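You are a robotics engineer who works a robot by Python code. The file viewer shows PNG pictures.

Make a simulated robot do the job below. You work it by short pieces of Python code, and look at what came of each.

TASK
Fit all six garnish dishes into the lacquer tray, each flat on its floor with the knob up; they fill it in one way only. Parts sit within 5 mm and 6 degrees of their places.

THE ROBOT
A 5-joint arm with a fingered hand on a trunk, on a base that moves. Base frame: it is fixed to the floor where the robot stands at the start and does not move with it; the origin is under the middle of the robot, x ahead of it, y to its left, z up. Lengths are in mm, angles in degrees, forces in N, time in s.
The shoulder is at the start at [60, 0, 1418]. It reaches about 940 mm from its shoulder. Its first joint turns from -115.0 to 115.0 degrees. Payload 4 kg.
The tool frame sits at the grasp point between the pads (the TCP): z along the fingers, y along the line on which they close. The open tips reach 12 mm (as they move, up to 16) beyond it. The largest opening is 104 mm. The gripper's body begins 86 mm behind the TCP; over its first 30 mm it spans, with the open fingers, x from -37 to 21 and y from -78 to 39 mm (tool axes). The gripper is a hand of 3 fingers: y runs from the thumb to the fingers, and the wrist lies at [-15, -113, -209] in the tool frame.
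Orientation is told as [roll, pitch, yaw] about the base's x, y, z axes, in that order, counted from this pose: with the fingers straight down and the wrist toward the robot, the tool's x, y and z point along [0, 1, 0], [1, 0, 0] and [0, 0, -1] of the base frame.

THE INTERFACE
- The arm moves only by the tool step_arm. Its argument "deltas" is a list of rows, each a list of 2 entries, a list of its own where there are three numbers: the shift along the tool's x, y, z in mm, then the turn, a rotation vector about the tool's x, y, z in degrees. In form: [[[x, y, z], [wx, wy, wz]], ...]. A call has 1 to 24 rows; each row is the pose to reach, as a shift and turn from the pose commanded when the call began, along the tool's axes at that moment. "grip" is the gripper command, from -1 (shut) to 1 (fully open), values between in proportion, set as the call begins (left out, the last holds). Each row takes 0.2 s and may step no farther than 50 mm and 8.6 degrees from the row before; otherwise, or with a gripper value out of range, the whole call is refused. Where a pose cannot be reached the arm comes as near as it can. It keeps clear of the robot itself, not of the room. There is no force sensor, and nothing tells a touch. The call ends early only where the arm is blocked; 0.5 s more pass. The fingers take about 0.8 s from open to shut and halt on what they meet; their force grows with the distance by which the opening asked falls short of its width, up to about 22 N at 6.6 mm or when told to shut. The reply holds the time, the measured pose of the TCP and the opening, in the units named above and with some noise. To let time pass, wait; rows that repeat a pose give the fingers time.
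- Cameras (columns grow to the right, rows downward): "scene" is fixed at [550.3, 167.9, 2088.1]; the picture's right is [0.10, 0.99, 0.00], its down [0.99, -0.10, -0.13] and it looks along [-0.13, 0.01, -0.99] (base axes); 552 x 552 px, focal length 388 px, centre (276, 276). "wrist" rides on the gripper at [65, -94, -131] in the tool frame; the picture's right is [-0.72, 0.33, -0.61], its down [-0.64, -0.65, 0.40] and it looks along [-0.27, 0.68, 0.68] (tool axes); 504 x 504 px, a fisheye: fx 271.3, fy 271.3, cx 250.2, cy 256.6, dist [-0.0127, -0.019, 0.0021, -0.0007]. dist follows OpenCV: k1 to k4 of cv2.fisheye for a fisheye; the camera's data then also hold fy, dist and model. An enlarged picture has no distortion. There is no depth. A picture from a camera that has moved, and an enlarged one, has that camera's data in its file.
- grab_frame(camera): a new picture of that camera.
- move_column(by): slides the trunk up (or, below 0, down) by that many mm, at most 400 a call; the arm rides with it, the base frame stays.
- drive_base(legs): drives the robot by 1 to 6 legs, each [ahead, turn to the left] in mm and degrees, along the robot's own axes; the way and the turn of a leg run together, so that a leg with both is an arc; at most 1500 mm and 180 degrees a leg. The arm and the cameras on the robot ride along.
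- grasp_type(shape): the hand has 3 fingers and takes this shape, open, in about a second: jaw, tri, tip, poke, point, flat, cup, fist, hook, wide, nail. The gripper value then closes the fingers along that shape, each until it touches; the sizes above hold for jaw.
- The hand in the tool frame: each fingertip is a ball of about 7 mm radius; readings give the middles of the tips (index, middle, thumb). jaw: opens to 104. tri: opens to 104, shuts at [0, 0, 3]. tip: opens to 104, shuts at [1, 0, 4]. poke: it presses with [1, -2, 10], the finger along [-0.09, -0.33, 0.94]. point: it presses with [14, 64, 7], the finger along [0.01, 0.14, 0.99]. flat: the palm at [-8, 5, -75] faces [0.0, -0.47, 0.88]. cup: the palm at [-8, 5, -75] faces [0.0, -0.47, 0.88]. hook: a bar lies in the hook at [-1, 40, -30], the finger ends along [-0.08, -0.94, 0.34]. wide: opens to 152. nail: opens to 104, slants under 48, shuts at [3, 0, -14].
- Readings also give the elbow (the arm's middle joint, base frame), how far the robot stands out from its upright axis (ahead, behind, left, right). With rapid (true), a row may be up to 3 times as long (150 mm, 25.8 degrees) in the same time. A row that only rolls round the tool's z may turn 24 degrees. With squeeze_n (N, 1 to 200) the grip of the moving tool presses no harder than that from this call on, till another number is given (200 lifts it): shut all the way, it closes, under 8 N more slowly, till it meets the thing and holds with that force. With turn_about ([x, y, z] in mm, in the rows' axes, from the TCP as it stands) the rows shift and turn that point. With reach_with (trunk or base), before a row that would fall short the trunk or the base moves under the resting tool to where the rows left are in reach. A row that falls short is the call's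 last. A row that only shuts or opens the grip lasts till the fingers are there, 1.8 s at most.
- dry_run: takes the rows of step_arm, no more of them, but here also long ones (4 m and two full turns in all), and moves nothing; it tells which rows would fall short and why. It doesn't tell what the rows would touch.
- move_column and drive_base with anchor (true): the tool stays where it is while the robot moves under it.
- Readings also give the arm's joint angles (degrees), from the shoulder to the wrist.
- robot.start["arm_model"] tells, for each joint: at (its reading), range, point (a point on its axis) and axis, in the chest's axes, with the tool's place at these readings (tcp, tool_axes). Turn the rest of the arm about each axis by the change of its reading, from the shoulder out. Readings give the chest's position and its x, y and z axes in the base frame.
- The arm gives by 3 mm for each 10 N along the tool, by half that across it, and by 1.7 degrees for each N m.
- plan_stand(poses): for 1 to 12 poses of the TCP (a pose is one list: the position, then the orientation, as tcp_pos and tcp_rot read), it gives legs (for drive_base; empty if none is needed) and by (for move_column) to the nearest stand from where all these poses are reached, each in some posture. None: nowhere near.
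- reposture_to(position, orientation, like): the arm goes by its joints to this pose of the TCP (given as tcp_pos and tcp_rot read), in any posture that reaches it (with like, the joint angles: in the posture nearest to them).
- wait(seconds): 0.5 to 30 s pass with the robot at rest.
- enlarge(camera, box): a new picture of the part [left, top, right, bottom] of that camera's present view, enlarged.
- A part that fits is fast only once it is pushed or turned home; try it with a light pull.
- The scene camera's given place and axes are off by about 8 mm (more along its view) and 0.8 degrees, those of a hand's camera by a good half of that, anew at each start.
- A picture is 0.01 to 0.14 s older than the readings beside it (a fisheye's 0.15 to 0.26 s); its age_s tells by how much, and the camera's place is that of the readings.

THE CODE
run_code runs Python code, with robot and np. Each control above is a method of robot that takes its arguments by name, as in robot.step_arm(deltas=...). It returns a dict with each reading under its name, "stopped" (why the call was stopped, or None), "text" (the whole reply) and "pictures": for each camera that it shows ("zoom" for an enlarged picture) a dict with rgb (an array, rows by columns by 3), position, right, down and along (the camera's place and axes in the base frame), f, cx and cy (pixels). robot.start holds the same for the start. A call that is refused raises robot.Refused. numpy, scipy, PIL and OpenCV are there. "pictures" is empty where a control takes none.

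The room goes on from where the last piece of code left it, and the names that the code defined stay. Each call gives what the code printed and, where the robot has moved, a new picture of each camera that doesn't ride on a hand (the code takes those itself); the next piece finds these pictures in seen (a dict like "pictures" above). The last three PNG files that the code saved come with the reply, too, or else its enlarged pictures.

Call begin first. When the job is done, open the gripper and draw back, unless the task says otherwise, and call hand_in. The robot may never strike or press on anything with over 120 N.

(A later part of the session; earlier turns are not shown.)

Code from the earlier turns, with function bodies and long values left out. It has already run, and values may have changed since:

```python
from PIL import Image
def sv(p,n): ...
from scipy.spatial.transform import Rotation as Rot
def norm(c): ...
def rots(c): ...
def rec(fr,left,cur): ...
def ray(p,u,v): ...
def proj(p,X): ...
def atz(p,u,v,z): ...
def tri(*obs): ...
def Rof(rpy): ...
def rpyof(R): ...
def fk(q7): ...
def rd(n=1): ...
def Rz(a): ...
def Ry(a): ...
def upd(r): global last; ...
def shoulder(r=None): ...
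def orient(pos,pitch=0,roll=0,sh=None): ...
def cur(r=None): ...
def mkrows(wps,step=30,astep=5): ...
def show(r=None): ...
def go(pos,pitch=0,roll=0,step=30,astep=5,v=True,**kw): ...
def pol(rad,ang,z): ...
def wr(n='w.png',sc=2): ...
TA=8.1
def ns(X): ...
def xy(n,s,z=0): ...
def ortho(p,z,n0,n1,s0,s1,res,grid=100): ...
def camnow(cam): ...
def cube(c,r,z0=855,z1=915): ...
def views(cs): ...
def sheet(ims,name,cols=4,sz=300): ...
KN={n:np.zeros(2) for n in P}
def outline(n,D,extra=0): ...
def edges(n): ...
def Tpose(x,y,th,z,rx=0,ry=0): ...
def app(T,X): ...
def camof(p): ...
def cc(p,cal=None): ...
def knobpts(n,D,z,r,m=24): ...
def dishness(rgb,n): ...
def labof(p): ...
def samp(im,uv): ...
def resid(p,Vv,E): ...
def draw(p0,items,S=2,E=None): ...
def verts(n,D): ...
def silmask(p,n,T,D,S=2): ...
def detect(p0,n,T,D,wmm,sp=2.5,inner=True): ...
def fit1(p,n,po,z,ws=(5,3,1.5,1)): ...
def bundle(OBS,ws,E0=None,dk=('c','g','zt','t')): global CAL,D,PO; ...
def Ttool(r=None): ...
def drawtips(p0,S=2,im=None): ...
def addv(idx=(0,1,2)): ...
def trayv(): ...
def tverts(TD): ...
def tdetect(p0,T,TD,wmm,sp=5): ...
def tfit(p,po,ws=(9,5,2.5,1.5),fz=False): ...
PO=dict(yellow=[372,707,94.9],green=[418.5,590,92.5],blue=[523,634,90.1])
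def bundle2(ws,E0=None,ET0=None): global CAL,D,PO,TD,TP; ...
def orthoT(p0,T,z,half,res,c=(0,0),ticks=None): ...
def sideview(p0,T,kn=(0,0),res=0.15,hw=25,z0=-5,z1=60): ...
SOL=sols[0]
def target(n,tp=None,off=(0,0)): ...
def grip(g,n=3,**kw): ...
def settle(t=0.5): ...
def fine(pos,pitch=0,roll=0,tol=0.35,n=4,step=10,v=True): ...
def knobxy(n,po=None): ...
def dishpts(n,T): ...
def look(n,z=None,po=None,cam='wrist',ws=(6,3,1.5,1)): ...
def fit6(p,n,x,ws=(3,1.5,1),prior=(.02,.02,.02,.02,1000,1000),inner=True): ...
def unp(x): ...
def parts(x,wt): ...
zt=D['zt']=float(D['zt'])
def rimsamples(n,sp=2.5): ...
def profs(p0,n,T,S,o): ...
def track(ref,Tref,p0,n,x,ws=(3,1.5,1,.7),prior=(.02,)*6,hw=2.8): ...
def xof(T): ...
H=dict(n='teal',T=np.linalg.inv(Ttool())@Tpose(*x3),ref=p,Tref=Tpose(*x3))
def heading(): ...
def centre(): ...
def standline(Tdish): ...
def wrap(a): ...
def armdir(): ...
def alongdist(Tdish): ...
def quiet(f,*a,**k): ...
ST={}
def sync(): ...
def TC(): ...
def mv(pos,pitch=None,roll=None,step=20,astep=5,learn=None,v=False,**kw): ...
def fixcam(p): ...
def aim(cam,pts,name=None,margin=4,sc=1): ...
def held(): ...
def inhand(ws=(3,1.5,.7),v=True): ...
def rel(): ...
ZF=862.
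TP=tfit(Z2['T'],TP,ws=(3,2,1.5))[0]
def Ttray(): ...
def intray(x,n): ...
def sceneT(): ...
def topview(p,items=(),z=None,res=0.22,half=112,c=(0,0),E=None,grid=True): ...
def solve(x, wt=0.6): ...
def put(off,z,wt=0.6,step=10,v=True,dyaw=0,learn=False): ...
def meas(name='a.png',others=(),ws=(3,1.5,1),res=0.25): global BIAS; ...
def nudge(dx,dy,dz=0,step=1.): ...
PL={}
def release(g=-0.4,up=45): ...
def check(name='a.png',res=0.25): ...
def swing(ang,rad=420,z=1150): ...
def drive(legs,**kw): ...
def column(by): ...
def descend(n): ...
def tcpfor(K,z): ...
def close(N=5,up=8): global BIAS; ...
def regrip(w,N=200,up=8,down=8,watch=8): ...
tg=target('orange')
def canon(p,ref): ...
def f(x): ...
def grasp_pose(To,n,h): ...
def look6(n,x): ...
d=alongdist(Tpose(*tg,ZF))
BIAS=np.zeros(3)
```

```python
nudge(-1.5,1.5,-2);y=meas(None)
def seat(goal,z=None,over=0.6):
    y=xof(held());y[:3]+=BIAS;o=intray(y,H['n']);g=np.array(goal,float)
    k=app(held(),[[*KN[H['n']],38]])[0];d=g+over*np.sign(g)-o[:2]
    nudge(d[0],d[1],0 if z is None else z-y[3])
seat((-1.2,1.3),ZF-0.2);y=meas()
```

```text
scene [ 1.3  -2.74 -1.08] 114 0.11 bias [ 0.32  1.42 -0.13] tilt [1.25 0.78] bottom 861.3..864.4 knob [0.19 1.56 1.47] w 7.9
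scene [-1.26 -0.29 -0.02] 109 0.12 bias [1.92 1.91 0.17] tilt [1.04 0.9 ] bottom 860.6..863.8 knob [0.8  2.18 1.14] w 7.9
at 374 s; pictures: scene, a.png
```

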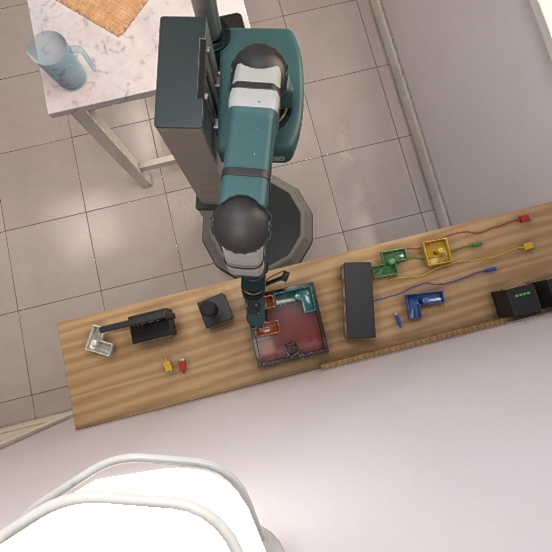

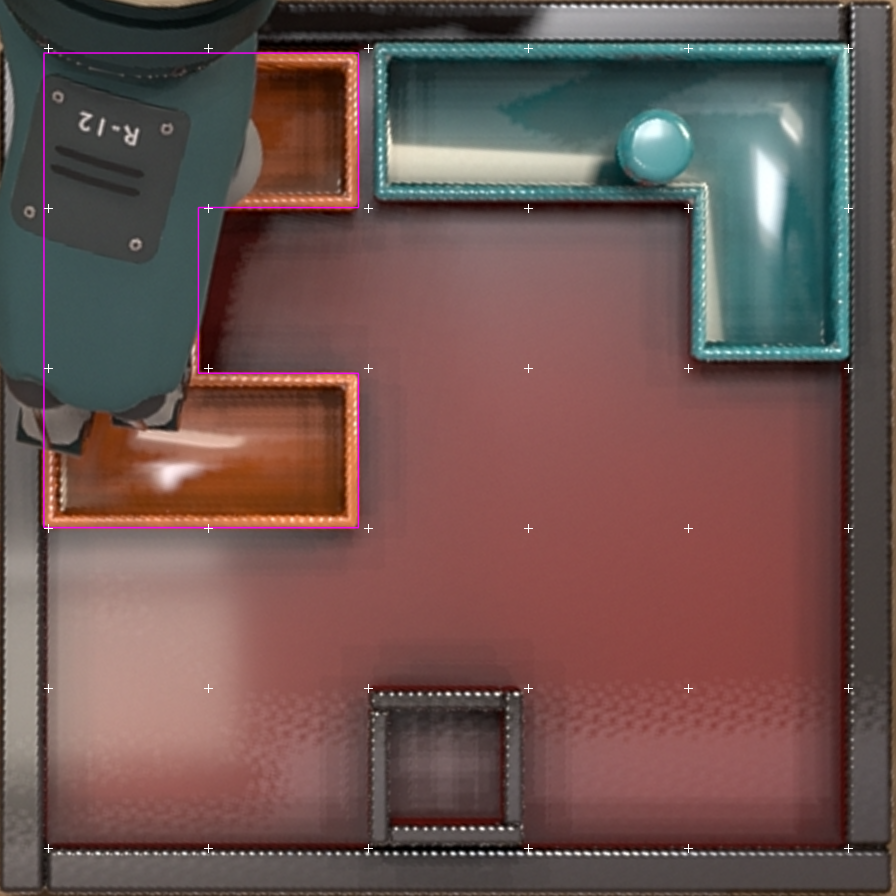

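```python
nudge(0.7,0.5,1.0);nudge(0,1.2,0);y=meas(None);nudge(-0.3,0.3,-0.6);y=meas(None)
PL['orange']=y[:3];release();mv(pol(430,TA+10,1000),0,0);mv(pol(420,TA+40,1150));s=check()
```

```text
scene [-1.38  1.45 -0.01] 106 0.12 bias [1.71 1.42 0.1 ] tilt [0.8  0.72] bottom 861.6..864.1 knob [0.66 2.35 1.46] w 7.9
scene [-1.37  1.51 -0.02] 106 0.13 bias [1.91 1.72 0.15] tilt [0.79 0.78] bottom 861.1..863.7 knob [0.71 2.39 1.3 ] w 7.9
open 31.3
tray shift [ 0.01 -0.41 -0.  ]
teal [ 0.85  1.47 -0.16] 132 0.22
orange [-1.91  1.95  0.01] 200 0.21
at 389 s; pictures: scene, a.png
```

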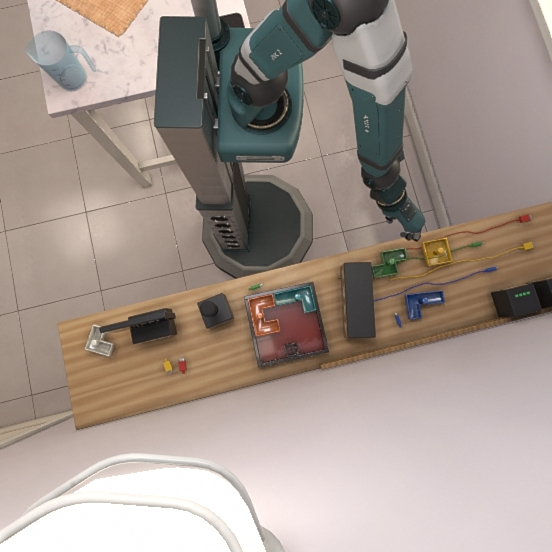

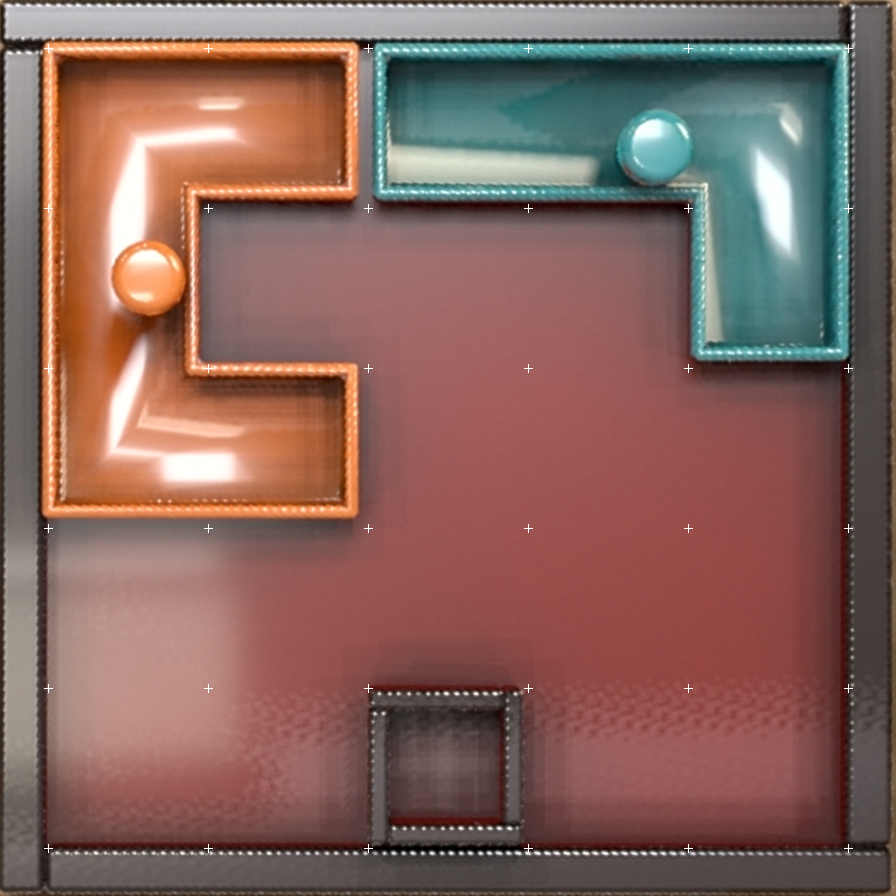

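```python
TP0=TP.copy();TP=tfit(s,TP,ws=(2,1.5))[0]
def tcpfor(K,z):
    R,_=orient(K,sh=ST['sh']);p=np.array(K,float)-1.0*R[:,1];p[2]=z;return p
def descend(n):
    K=knobxy(n);mv(tcpfor(K,915),step=10);settle()
    p,po,im=look(n,ws=(3,1.5,1));PO[n]=po;K=knobxy(n)
    mv(tcpfor(K,zt+40),step=6,learn=False);settle()
    p,po,im=look(n,ws=(3,1.5,1));PO[n]=po;K=knobxy(n)
    print('knob in tool',app(np.linalg.inv(TC()),[[K[0],K[1],zt+38]])[0])
    H.update(n=n,ref=p,Tref=Tpose(*po,zt),T=np.linalg.inv(TC())@Tpose(*po,zt));return im
def hover(n,z0=1050):
    grip(-0.27,squeeze_n=200);K=knobxy(n);mv(tcpfor(K,z0),0,0);mv(tcpfor(K,960),step=15,v=True);settle()
    p,po,im=look(n);PO[n]=po;return im
im=hover('yellow');Image.fromarray(im).resize((600,600)).save('a.png')
```

```text
dev [ 0.49  1.13 -0.5 ] tcp [371.7, 708.1, 959.5] [0.0, 0.0, 57.7] w 36.5 q [25.8, 65.7, 0.0, 91.7, 0.0, -14.4, 0.1] chest [53.3, 125.4, 1376.6] hd 83.7 t 394.5
wrist yellow [373.25 707.67  95.51] d [ 1.51 -0.15  0.19] 99 0.05
at 395 s; pictures: scene, a.png
```

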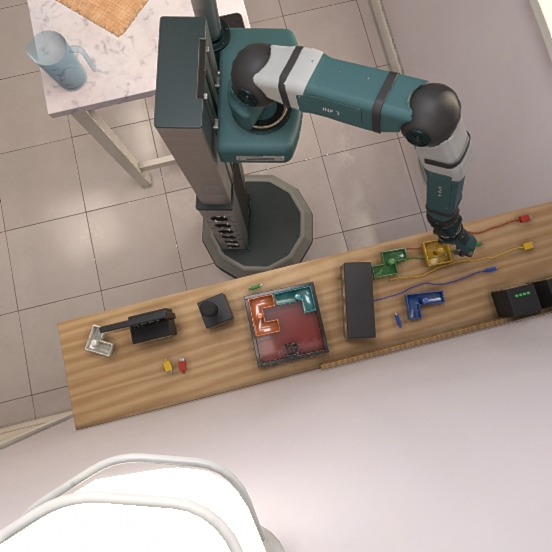

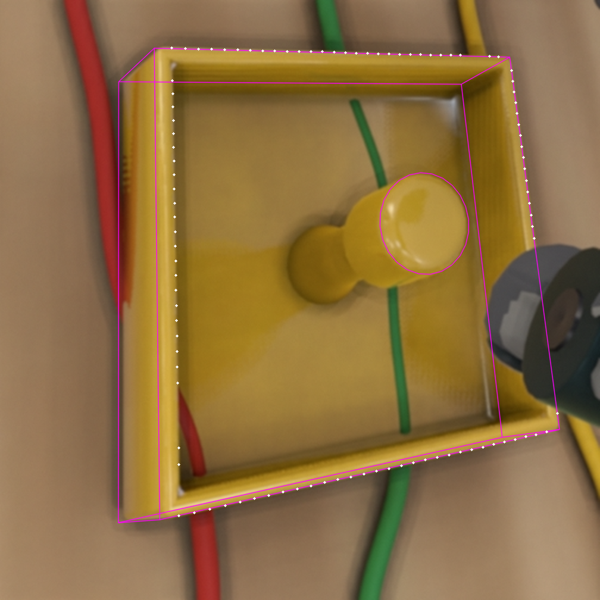

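```python
im1=descend('yellow');im2=close(N=8,up=8)
for i in range(3): settle(1.5);im3=inhand(v=False);rel()
sheet([im1,im3],'a.png',2,550)
```

```text
wrist yellow [373.37 707.72  95.43] d [ 0.12  0.05 -0.08] 89 0.07
wrist yellow [373.14 708.25  95.46] d [-0.23  0.54  0.03] 76 0.06
knob in tool [0.49 1.33 2.  ]
inhand [372.89 707.88  95.95 851.16  -0.05  -0.02] slip [-0.25 -0.37  0.5   0.02 -0.05 -0.02] 65 0.012
knob [0.53 0.9  1.98] yaw,tilt [-51.63  -0.02   0.08] bottom z 851.1..851.2 9.6 402.8
inhand [372.82 707.05  96.52 858.93  -1.58   0.29] slip [-0.07 -0.83  0.56 -0.23 -1.53  0.32] 63 0.012
knob [0.5  1.13 2.23] yaw,tilt [-51.06   1.45   0.63] bottom z 857.5..860.3 9.5 404.1
[[8.9, 11.9, 4.0], [-9.2, 10.1, 3.1], [0.3, -14.5, 2.9]]
knob [0.52 1.12 2.21] yaw,tilt [-51.07   1.5    0.61] bottom z 857.5..860.4 9.5 405.6
knob [0.34 1.17 2.25] yaw,tilt [-51.26   1.14   0.26] bottom z 857.8..860.0 9.4 407.1
knob [0.34 1.17 2.25] yaw,tilt [-51.26   1.15   0.25] bottom z 857.8..860.0 9.4 408.6
at 409 s; pictures: scene, a.png
```

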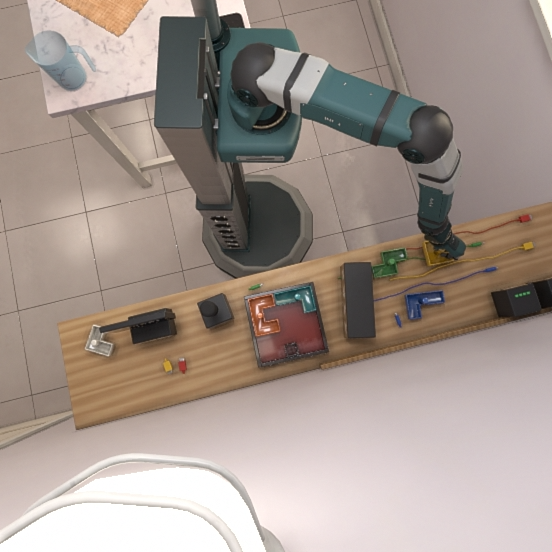

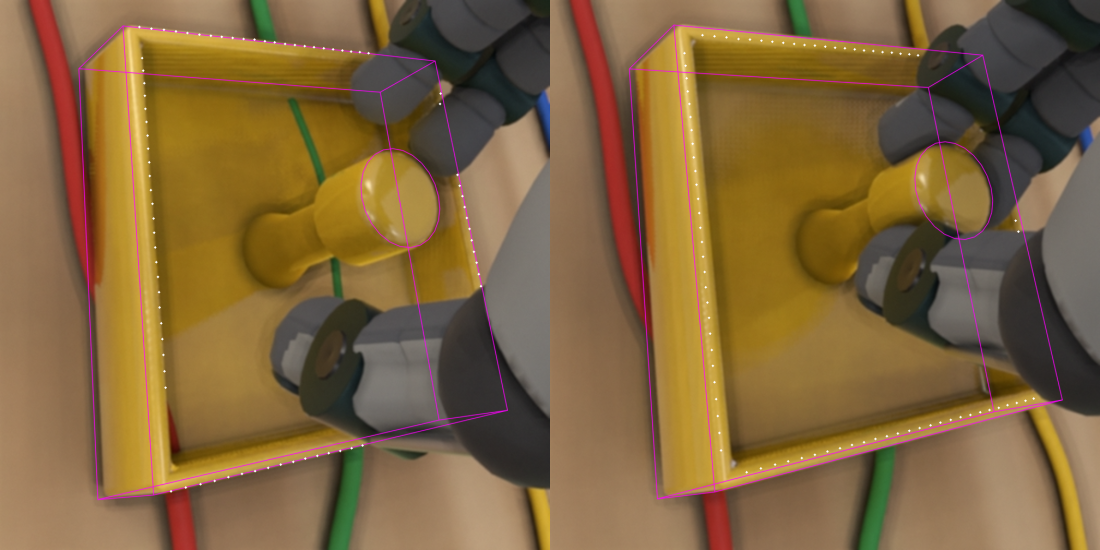

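```python
SOL['yellow']=(-1,SOL['yellow'][1]);SOL['green']=(-1,SOL['green'][1])
def standdist(Tdish,hd):
    w,a=standline(Tdish);h=Rz(heading())[:,0];nrm=np.array([-a[1],a[0],0]);d=w-(centre()+60*Rz(TA+hd)[:,0])
    return (d@nrm)/(h@nrm),np.degrees(np.arctan2(a[1],a[0]))-TA
mv(np.r_[ST['p'][:2],1040],step=15);mv(pol(430,armdir(),1040));swing(TA-14,rad=430,z=1040)
drive([[0,TA+90-heading()]]);inhand(v=False);rel()
tg=target('yellow');d,ph=standdist(Tpose(*tg,ZF),50);print(d,ph)
drive([[d,0]]);drive([[0,TA+50-heading()]]);inhand(v=False);rel();print(alongdist(Tpose(*tg,ZF)))
put((0,0),930,step=15,learn=True);y=meas(ws=(5,3,1.5,1))
```

```text
base [ 70.49 116.33] hd rel 89.91 shoulder [ 70.58 176.33] hand [ 500.59  178.14 1040.4 ] [286.0, 286.0, 326.0, 481.0] 420.5
knob [1.18 1.07 2.48] yaw,tilt [-52.17   3.25   0.06] bottom z 996.7..1003.3 7.6 421.0
304.64341360552265 -39.21991185131831
base [ 70.05 419.82] hd rel 89.99 shoulder [ 70.06 479.81] hand [ 500.85  481.53 1039.1 ] [286.0, 286.0, 326.0, 480.0] 423.3
base [ 69.91 419.53] hd rel 50.17 shoulder [108.34 465.62] hand [ 441.13  191.15 1040.5 ] [286.0, 286.0, 326.0, 480.0] 426.4
knob [0.81 1.07 2.68] yaw,tilt [-50.84   3.34  -0.18] bottom z 996.5..1003.3 7.6 426.9
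21.10680444931886
pitch,roll [-3.32  1.49] left yaw,tilt [ 0.31  0.98 -0.58]
scene [ 0.73  0.55 -1.79] 87 0.11 bias [-0.23  0.61 -0.01] tilt [ 0.5  -0.31] bottom 929.9..931.0 knob [0.99 0.9  2.55] w 7.6
at 431 s; pictures: scene, a.png
```

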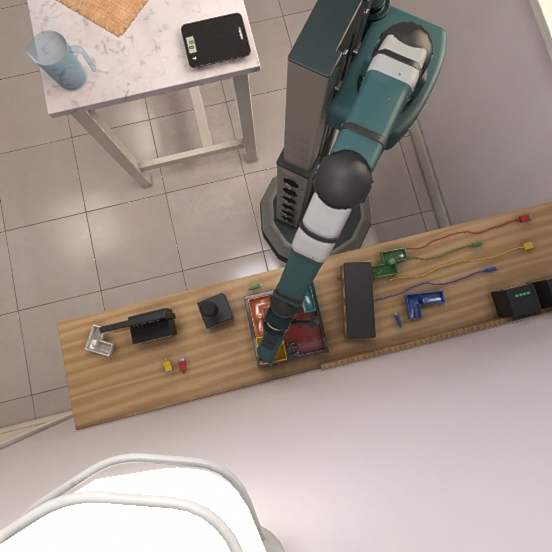

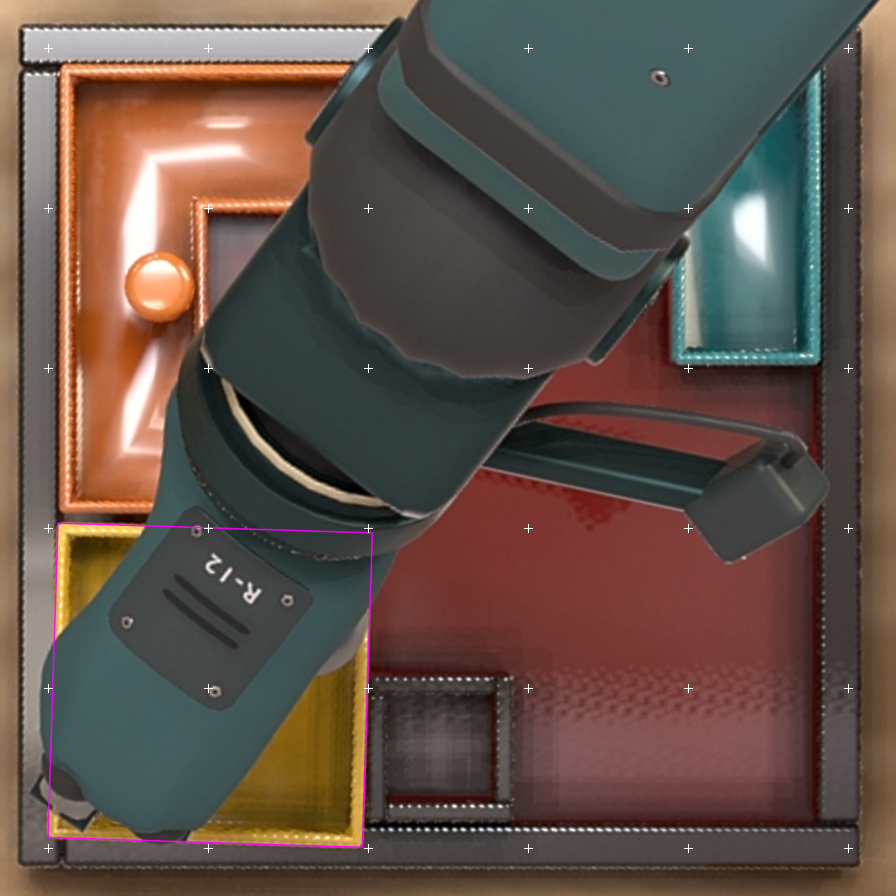

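```python
def steady(n=6,t=1.0):
    for i in range(n):
        T0=H['T'].copy();settle(t);inhand(v=False);M=np.linalg.inv(T0)@H['T']
        if np.degrees(Rot.from_matrix(M[:3,:3]).magnitude())<0.15:break
    return i
def align(off,z,tol=(0.5,0.5,0.45),n=4,wt=0.6,step=8,name=None):
    for i in range(n):
        put(off,z,wt=wt,step=step,v=(i==0));steady();y=meas(name)
        e=intray(y,H['n'])-np.r_[off,0]
        if (np.abs(e)<tol).all():break
    return y
y=align((0.4,0.9),889,name='a.png');print(alongdist(Tpose(*tg,ZF)))
```

```text
pitch,roll [-3.35 -0.44] left yaw,tilt [-0.18 -0.57  0.34]
scene [ 0.4   1.35 -0.19] 78 0.12 bias [-0.72  0.46 -0.01] tilt [-0.36  0.27] bottom 888.5..889.3 knob [0.94 0.91 2.64] w 7.6
-8.45696761077205
at 436 s; pictures: scene, a.png
```

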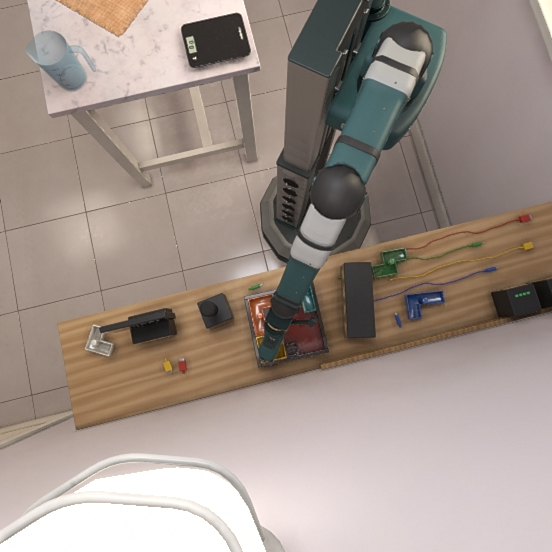

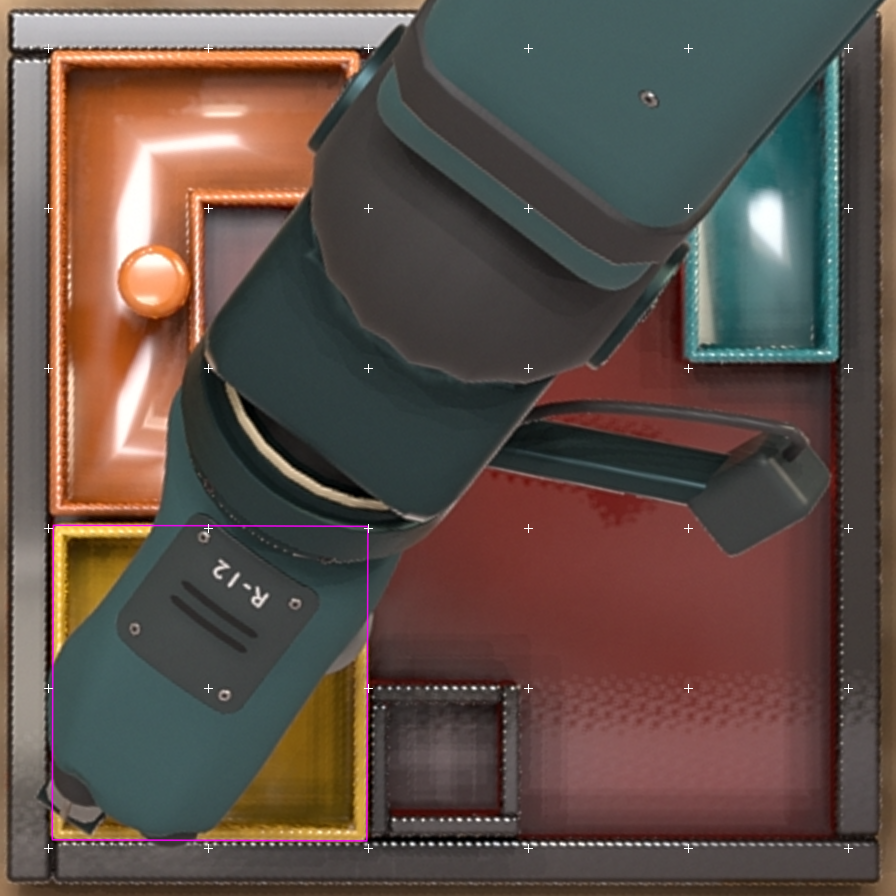

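```python
def lower(off,zs,name='a.png'):
    k0=app(H['T'],[[*KN[H['n']],38]])[0][2]
    for z in zs:
        y=xof(held());y[:3]+=BIAS;o=intray(y,H['n']);d=np.clip(np.array(off)-o[:2],-1,1)
        nudge(d[0],d[1],z-y[3],step=3);y=meas(name if z==zs[-1] else None)
        k=app(H['T'],[[*KN[H['n']],38]])[0][2]
        if k<k0-1.0 or np.hypot(*y[4:])>3: print('CAUGHT?');meas(name);return y
    return y
y=lower((0.4,1.0),[881,875,871,867,863.5])
```

```text
scene [0.36 0.57 1.26] 77 0.14 bias [-0.15  0.82 -0.07] tilt [-0.46  0.31] bottom 880.4..881.5 knob [0.65 0.95 2.7 ] w 7.6
scene [-0.02  0.84  1.14] 77 0.15 bias [ 0.22  0.44 -0.56] tilt [-0.54  0.57] bottom 874.3..875.8 knob [0.67 0.95 2.66] w 7.9
scene [-0.53  1.42  1.13] 63 0.15 bias [-0.14  0.06 -0.03] tilt [-1.84  0.45] bottom 869.7..873.1 knob [0.89 0.8  2.28] w 7.9
scene [ 0.46  1.09 -0.62] 72 0.06 bias [-0.46  0.7  -0.26] tilt [-2.33  0.22] bottom 865.1..868.9 knob [0.7  1.   2.29] w 8.0
scene [ 1.26  0.82 -0.39] 71 0.03 bias [-0.55  0.62 -0.23] tilt [-0.42  0.5 ] bottom 863.2..864.4 knob [0.61 1.48 1.99] w 9.1
at 443 s; pictures: scene, a.png
```

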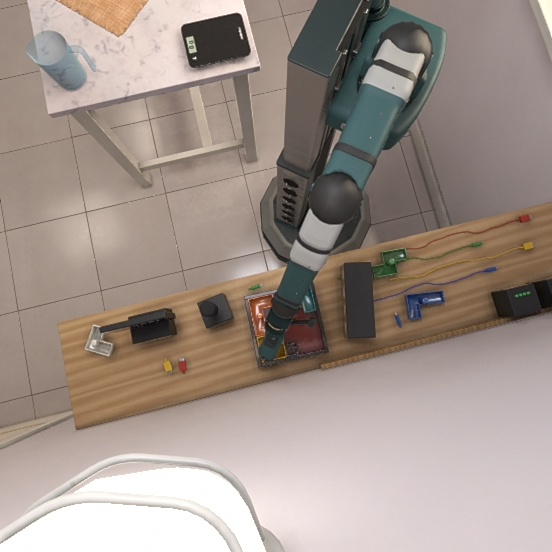

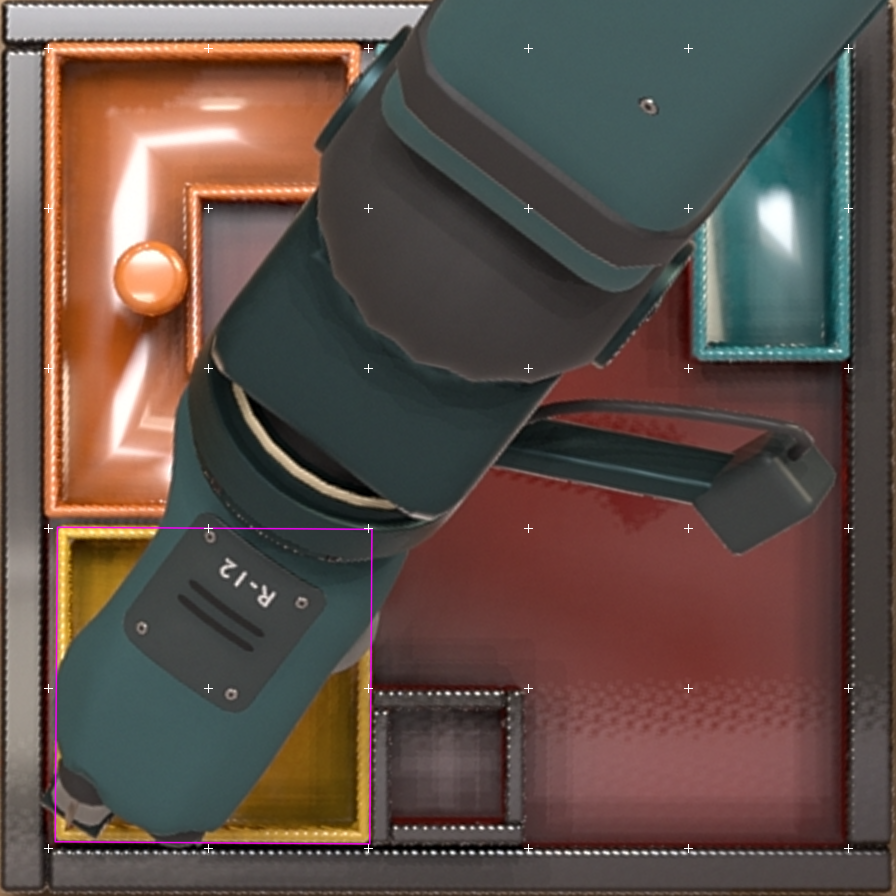

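```python
seat((-1.2,-1.1),ZF+0.8,over=0.3);y=meas(None)
nudge(0,0,-0.6);y=meas(None)
def away():
    mv(np.r_[ST['p'][:2],1000],0,0);mv(pol(430,armdir(),1060));swing(TA+25,430,1100)
def check(name='a.png',res=0.25):
    global TP
    s=sceneT();t=tfit(s,TP,ws=(3,2,1.5))[0];print('tray shift',t-TP0);TP=t
    for n in PL:
        po,E,m=fit1(s,n,PL[n],ZF,ws=(2.5,1.5,1));PL[n]=po;print(n,intray(po,n),len(E),m.round(2))
    Image.fromarray(topview(s,[],res=res)).save(name);return s
PL['yellow']=y[:3];release();away();s=check()
```

```text
scene [ 1.12 -0.16 -0.06] 69 0.05 bias [-1.34  2.31 -0.07] tilt [-0.38  0.45] bottom 862.6..863.7 knob [0.84 0.45 1.57] w 9.3
scene [ 1.09 -0.25 -0.04] 69 0.06 bias [-1.3   2.26 -0.07] tilt [-0.38  0.36] bottom 862.0..863.0 knob [0.87 0.43 1.61] w 9.3
open 30.3
tray shift [-0.11 -0.41 -0.02]
teal [ 1.2   1.29 -0.11] 138 0.24
orange [-1.54  1.82  0.07] 196 0.21
yellow [ 1.2  -0.37 -0.03] 144 0.18
at 461 s; pictures: scene, a.png
```

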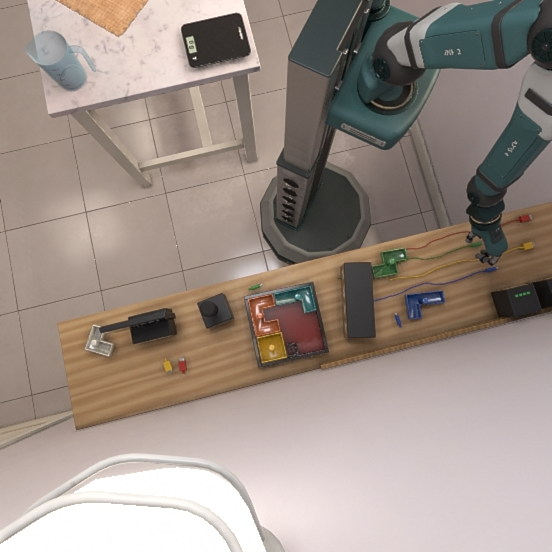

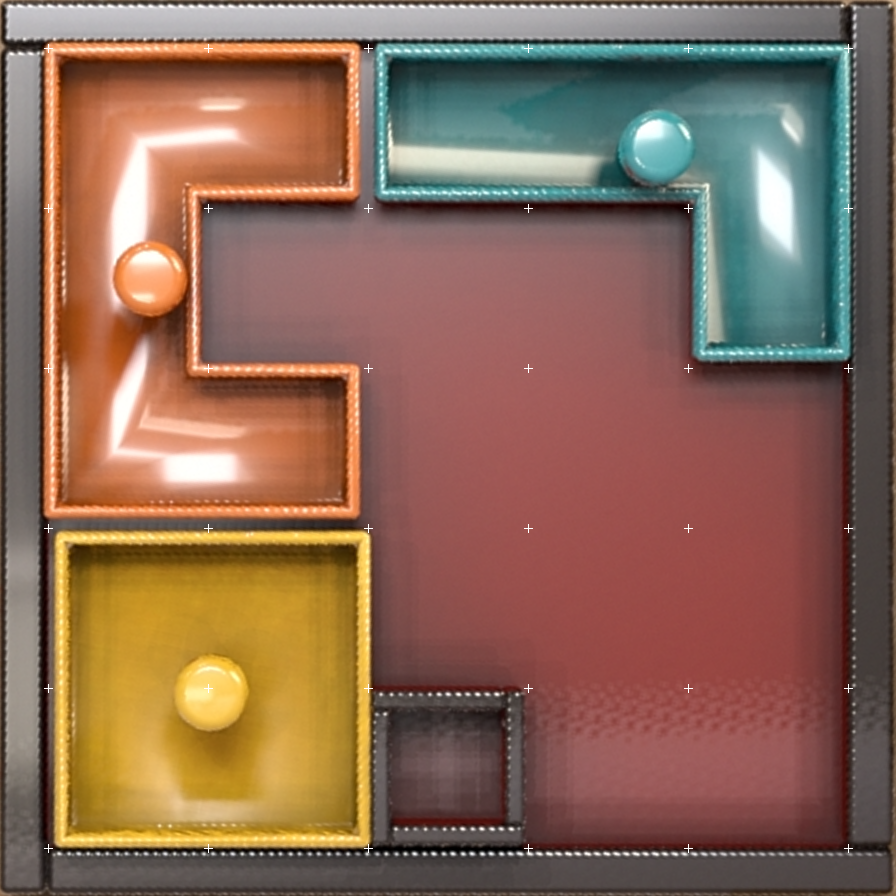

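```python
swing(TA-10,430,1100);drive([[0,TA+90-heading()]]);drive([[30-ns(centre())[1],0]])
im=hover('blue');Image.fromarray(im).resize((600,600)).save('a.png')
```

```text
base [ 71.17 417.74] hd rel 89.58 shoulder [ 71.61 477.74] hand [ 445.79  688.76 1099.5 ] [314.0, 286.0, 326.0, 436.0] 466.8
base [68.18 33.33] hd rel 89.51 shoulder [68.69 93.32] hand [ 444.13  303.04 1100.9 ] [315.0, 286.0, 326.0, 436.0] 469.8
dev [-1.42 -0.54 -0.1 ] tcp [521.3, 635.5, 959.9] [0.0, 0.0, 47.7] w 37.3 q [50.0, 77.0, 0.0, 62.7, 0.0, 3.3, 0.0] chest [62.9, 42.5, 1376.0] hd 97.6 t 477.5
wrist blue [527.72 636.58  90.78] d [ 1.33 -0.24  0.1 ] 110 0.06
at 478 s; pictures: scene, a.png
```

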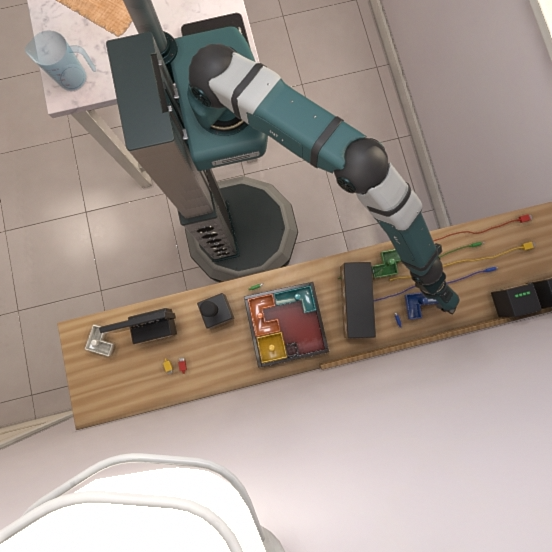

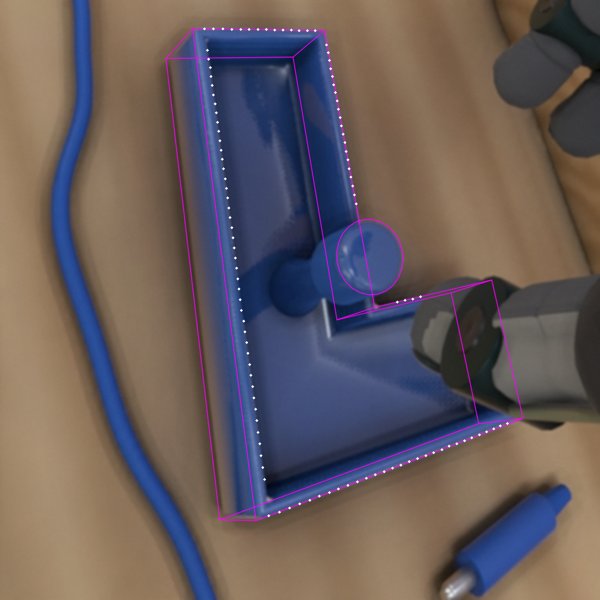

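```python
im1=descend('blue');im2=close(N=8,up=8)
for i in range(3): settle(1.5);im3=inhand(v=False);rel()
sheet([im1,im3],'a.png',2,550)
```

```text
wrist blue [528.11 636.89  90.66] d [ 0.39  0.31 -0.12] 115 0.08
wrist blue [528.05 636.44  90.7 ] d [-0.07 -0.45  0.05] 107 0.13
knob in tool [-0.25  0.63  2.  ]
inhand [528.71 637.46  90.57 851.55  -0.     0.04] slip [ 0.66  1.01 -0.14  0.41 -0.    0.04] 88 0.015
knob [-0.07  1.84  1.59] yaw,tilt [-46.92  -0.02  -0.05] bottom z 851.5..851.6 9.4 485.6
inhand [528.5  636.58  93.   859.28  -1.34   0.82] slip [-0.21 -0.87  2.44 -0.27 -1.34  0.78] 88 0.019
knob [-0.37  1.97  1.83] yaw,tilt [-44.48   1.49   0.29] bottom z 857.6..860.8 9.7 487.0
[[9.0, 11.9, 4.0], [-8.8, 12.2, 4.1], [-1.0, -11.7, 3.3]]
knob [-0.33  1.93  1.79] yaw,tilt [-44.42   1.47   0.29] bottom z 857.6..860.9 9.6 488.5
knob [-0.32  1.95  1.79] yaw,tilt [-44.42   1.48   0.31] bottom z 857.6..860.9 9.6 490.0
knob [-0.37  1.8   1.95] yaw,tilt [-45.72   1.28   0.96] bottom z 857.2..860.7 8.8 491.5
at 491 s; pictures: scene, a.png
```

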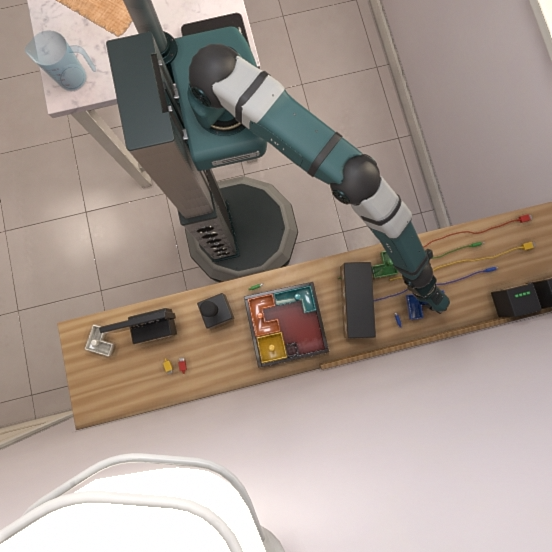

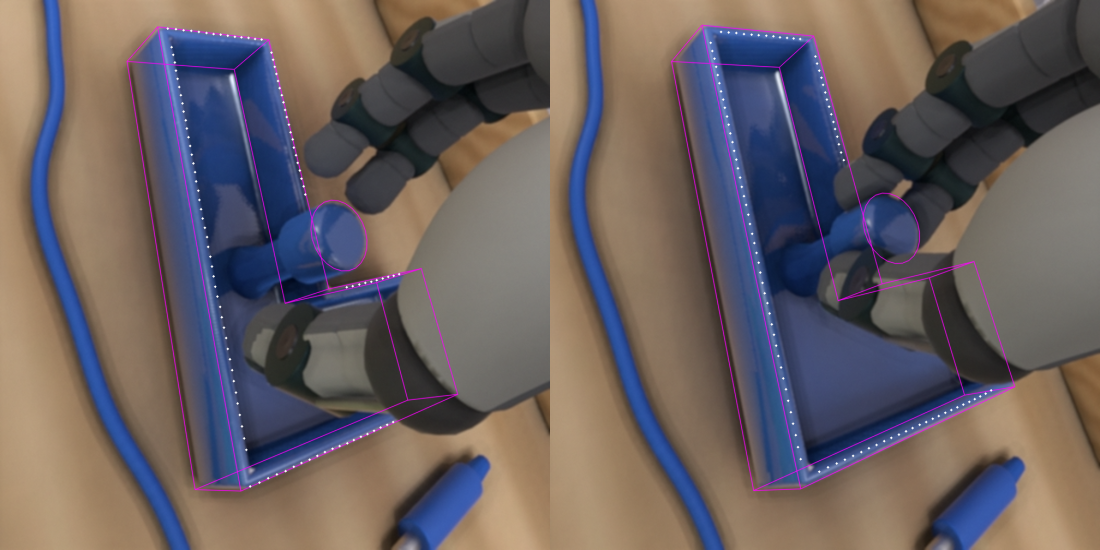

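```python
mv(np.r_[ST['p'][:2],1040],step=15);mv(pol(430,armdir(),1040));swing(TA+0,rad=430,z=1040);inhand(v=False);rel()
tg=target('blue',off=np.array([3,1.6]));d,ph=standdist(Tpose(*tg,ZF),45);print(d,ph)
drive([[d,0]]);drive([[0,TA+45-heading()]]);steady();rel();d=alongdist(Tpose(*tg,ZF));print(d)
put((5,1.6),930,step=15,learn=True,wt=5);steady();y=meas(ws=(5,3,1.5,1));print(alongdist(Tpose(*tg,ZF)))
```

```text
knob [-0.28  1.88  2.13] yaw,tilt [-43.89   0.25   1.65] bottom z 997.9..1002.1 7.9 500.9
476.6213491301096 -45.422810160585655
base [ 70.77 508.6 ] hd rel 89.59 shoulder [ 71.19 568.6 ] hand [ 502.71  570.56 1040.5 ] [286.0, 286.0, 326.0, 483.0] 503.6
base [ 70.78 508.7 ] hd rel 45.27 shoulder [113.01 551.33] hand [ 422.25  253.63 1040.5 ] [286.0, 286.0, 326.0, 482.0] 506.8
knob [-0.29  1.89  2.41] yaw,tilt [-44.86   1.92  -0.61] bottom z 998.7..1001.6 7.9 512.3
24.252714273948417
pitch,roll [-1.93 -0.78] left yaw,tilt [ 2.18  0.1  -0.07]
scene [2.84 2.8  2.11] 96 0.11 bias [-0.91 -0.66 -0.15] tilt [-0.73  0.17] bottom 928.4..929.9 knob [-0.96  1.97  2.89] w 8.1
14.12906036091859
at 518 s; pictures: scene, a.png
```

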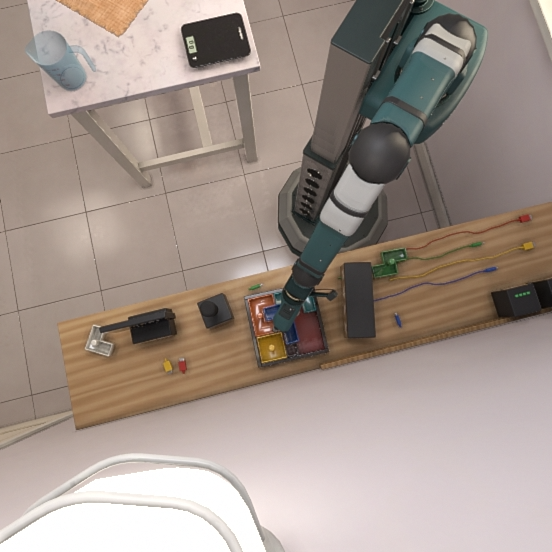

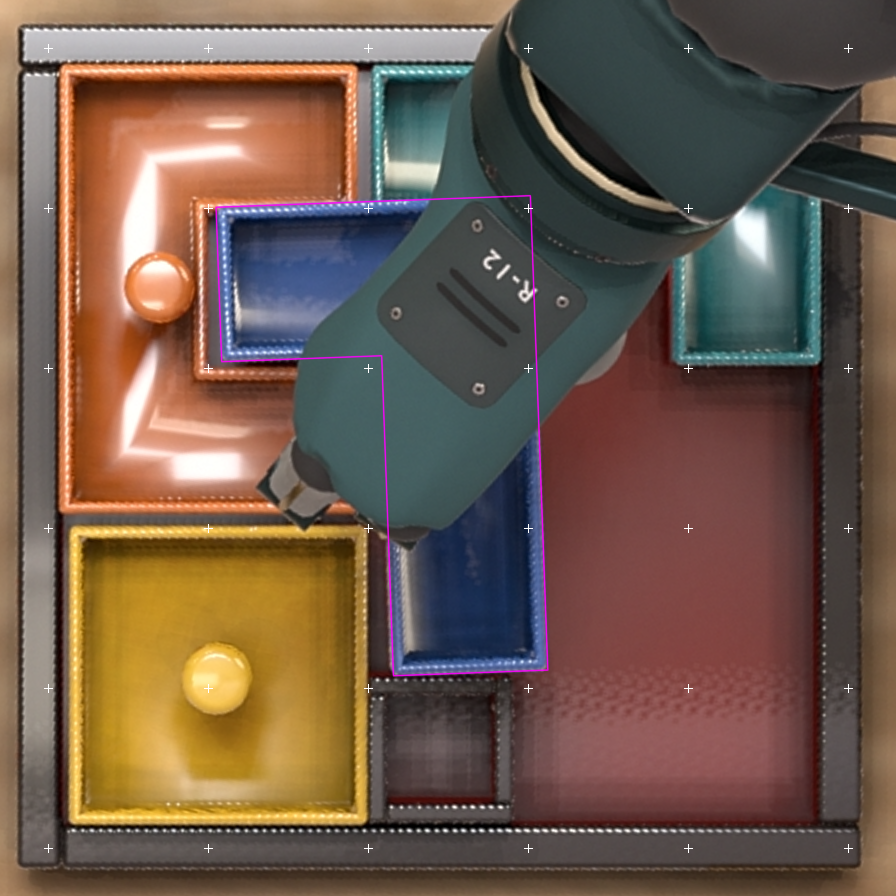

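```python
drive([[15,0]]);steady();y=meas(None,ws=(5,3,1.5,1))
put((5,1.6),915,learn=True);steady();y=meas(None)
y=align((5,1.6),887.5,tol=(1.5,0.4,0.4),name='a.png');print(alongdist(Tpose(*tg,ZF)))
```

```text
base [ 82.7  520.74] hd rel 45.27 shoulder [124.93 563.37] hand [573.31 131.23 969.2 ] [286.0, 286.0, 326.0, 675.0] 518.7
scene [13.61 -6.82  1.52] 94 0.11 bias [ 0.03 -1.1   0.03] tilt [-1.15  0.71] bottom 927.2..930.4 knob [-0.9   1.72  2.57] w 7.9
pitch,roll [-1.68 -0.16] left yaw,tilt [-0.23 -0.69  0.55]
scene [ 5.59  1.84 -0.04] 92 0.09 bias [-0.33 -0.79  0.09] tilt [-0.59  0.74] bottom 913.9..916.3 knob [-0.73  1.67  2.35] w 7.9
pitch,roll [-1.81 -0.12] left yaw,tilt [-0.21 -0.64  0.51]
scene [ 5.36  0.46 -0.16] 91 0.11 bias [ 0.79 -0.27  0.21] tilt [-0.71  0.65] bottom 886.4..888.7 knob [-0.68  1.71  2.29] w 7.9
scene [ 5.15  1.93 -0.19] 92 0.12 bias [ 0.44 -0.16  0.29] tilt [-0.77  0.64] bottom 886.3..888.7 knob [-0.65  1.74  2.29] w 7.9
-21.438719086803534
at 530 s; pictures: scene, a.png
```

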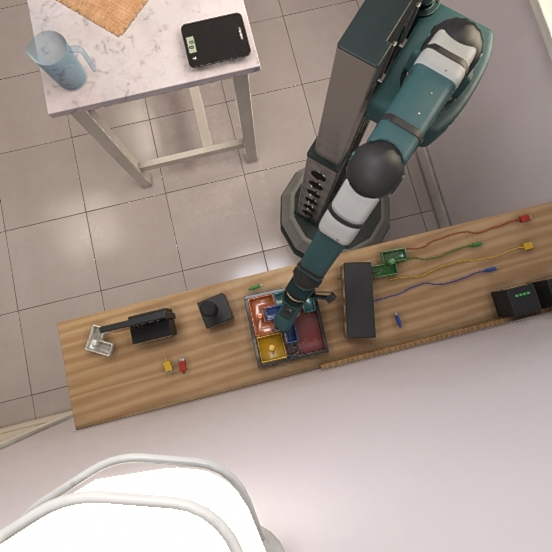

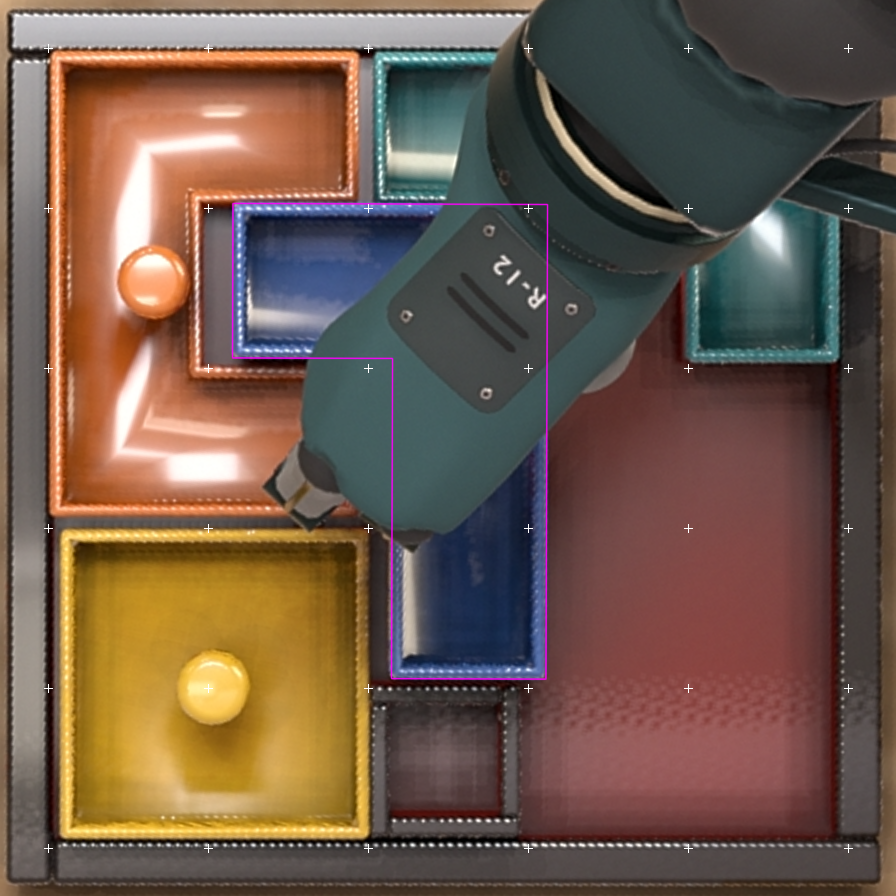

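```python
y=lower((5,1.7),[883,879,873,868,865])
```

```text
scene [ 5.11  1.58 -0.17] 92 0.17 bias [ 0.56 -0.09  0.33] tilt [-0.71  0.69] bottom 881.8..884.2 knob [-0.62  1.74  2.27] w 7.9
scene [3.77 1.94 2.  ] 93 0.17 bias [ 0.58 -1.07  0.37] tilt [-2.08  0.72] bottom 877.2..881.9 knob [-0.27  1.2   1.94] w 8.4
scene [5.51 1.46 0.77] 90 0.16 bias [ 0.39 -0.42  0.55] tilt [-2.43  1.13] bottom 870.4..876.4 knob [0.45 1.53 1.73] w 8.5
scene [5.12 0.84 0.95] 86 0.16 bias [ 0.71 -0.41 -0.36] tilt [-1.55 -0.99] bottom 866.0..868.8 knob [-0.44  1.02  2.16] w 8.4
scene [5.31 1.48 0.92] 86 0.1 bias [ 0.3  -0.19 -0.51] tilt [-1.34 -1.42] bottom 863.1..866.6 knob [-0.27  1.27  2.24] w 8.4
at 536 s; pictures: scene, a.png
```

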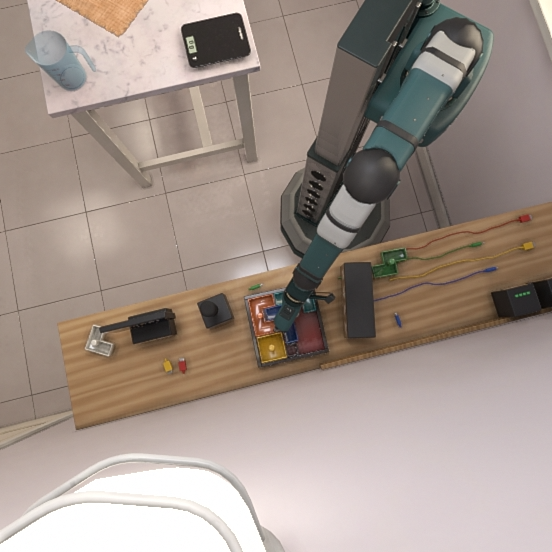

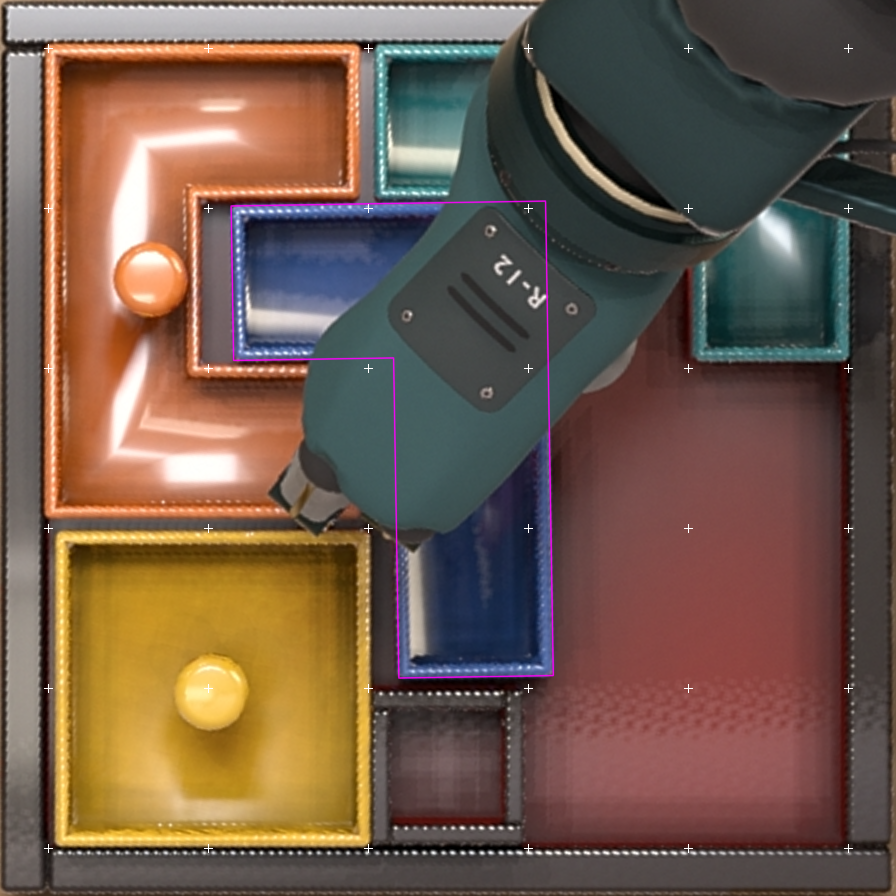

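```python
nudge(-4,0,0.3);y=meas(None);nudge(-2,0,0);y=meas(None);nudge(-1,0,0);y=meas()
```

```text
scene [1.17 2.16 0.5 ] 84 0.12 bias [-0.92 -0.55 -0.39] tilt [-1.3 -1. ] bottom 863.7..866.4 knob [0.38 1.86 2.29] w 8.4
scene [-0.52  2.74  0.52] 91 0.15 bias [-1.99 -0.31  0.65] tilt [-1.98  0.47] bottom 863.8..867.9 knob [1.66 2.75 1.9 ] w 8.4
scene [-1.8   1.99  0.78] 94 0.23 bias [-1.76 -0.71  0.94] tilt [-1.15  0.41] bottom 863.9..866.5 knob [1.72 3.34 2.42] w 7.5
at 540 s; pictures: scene, a.png
```

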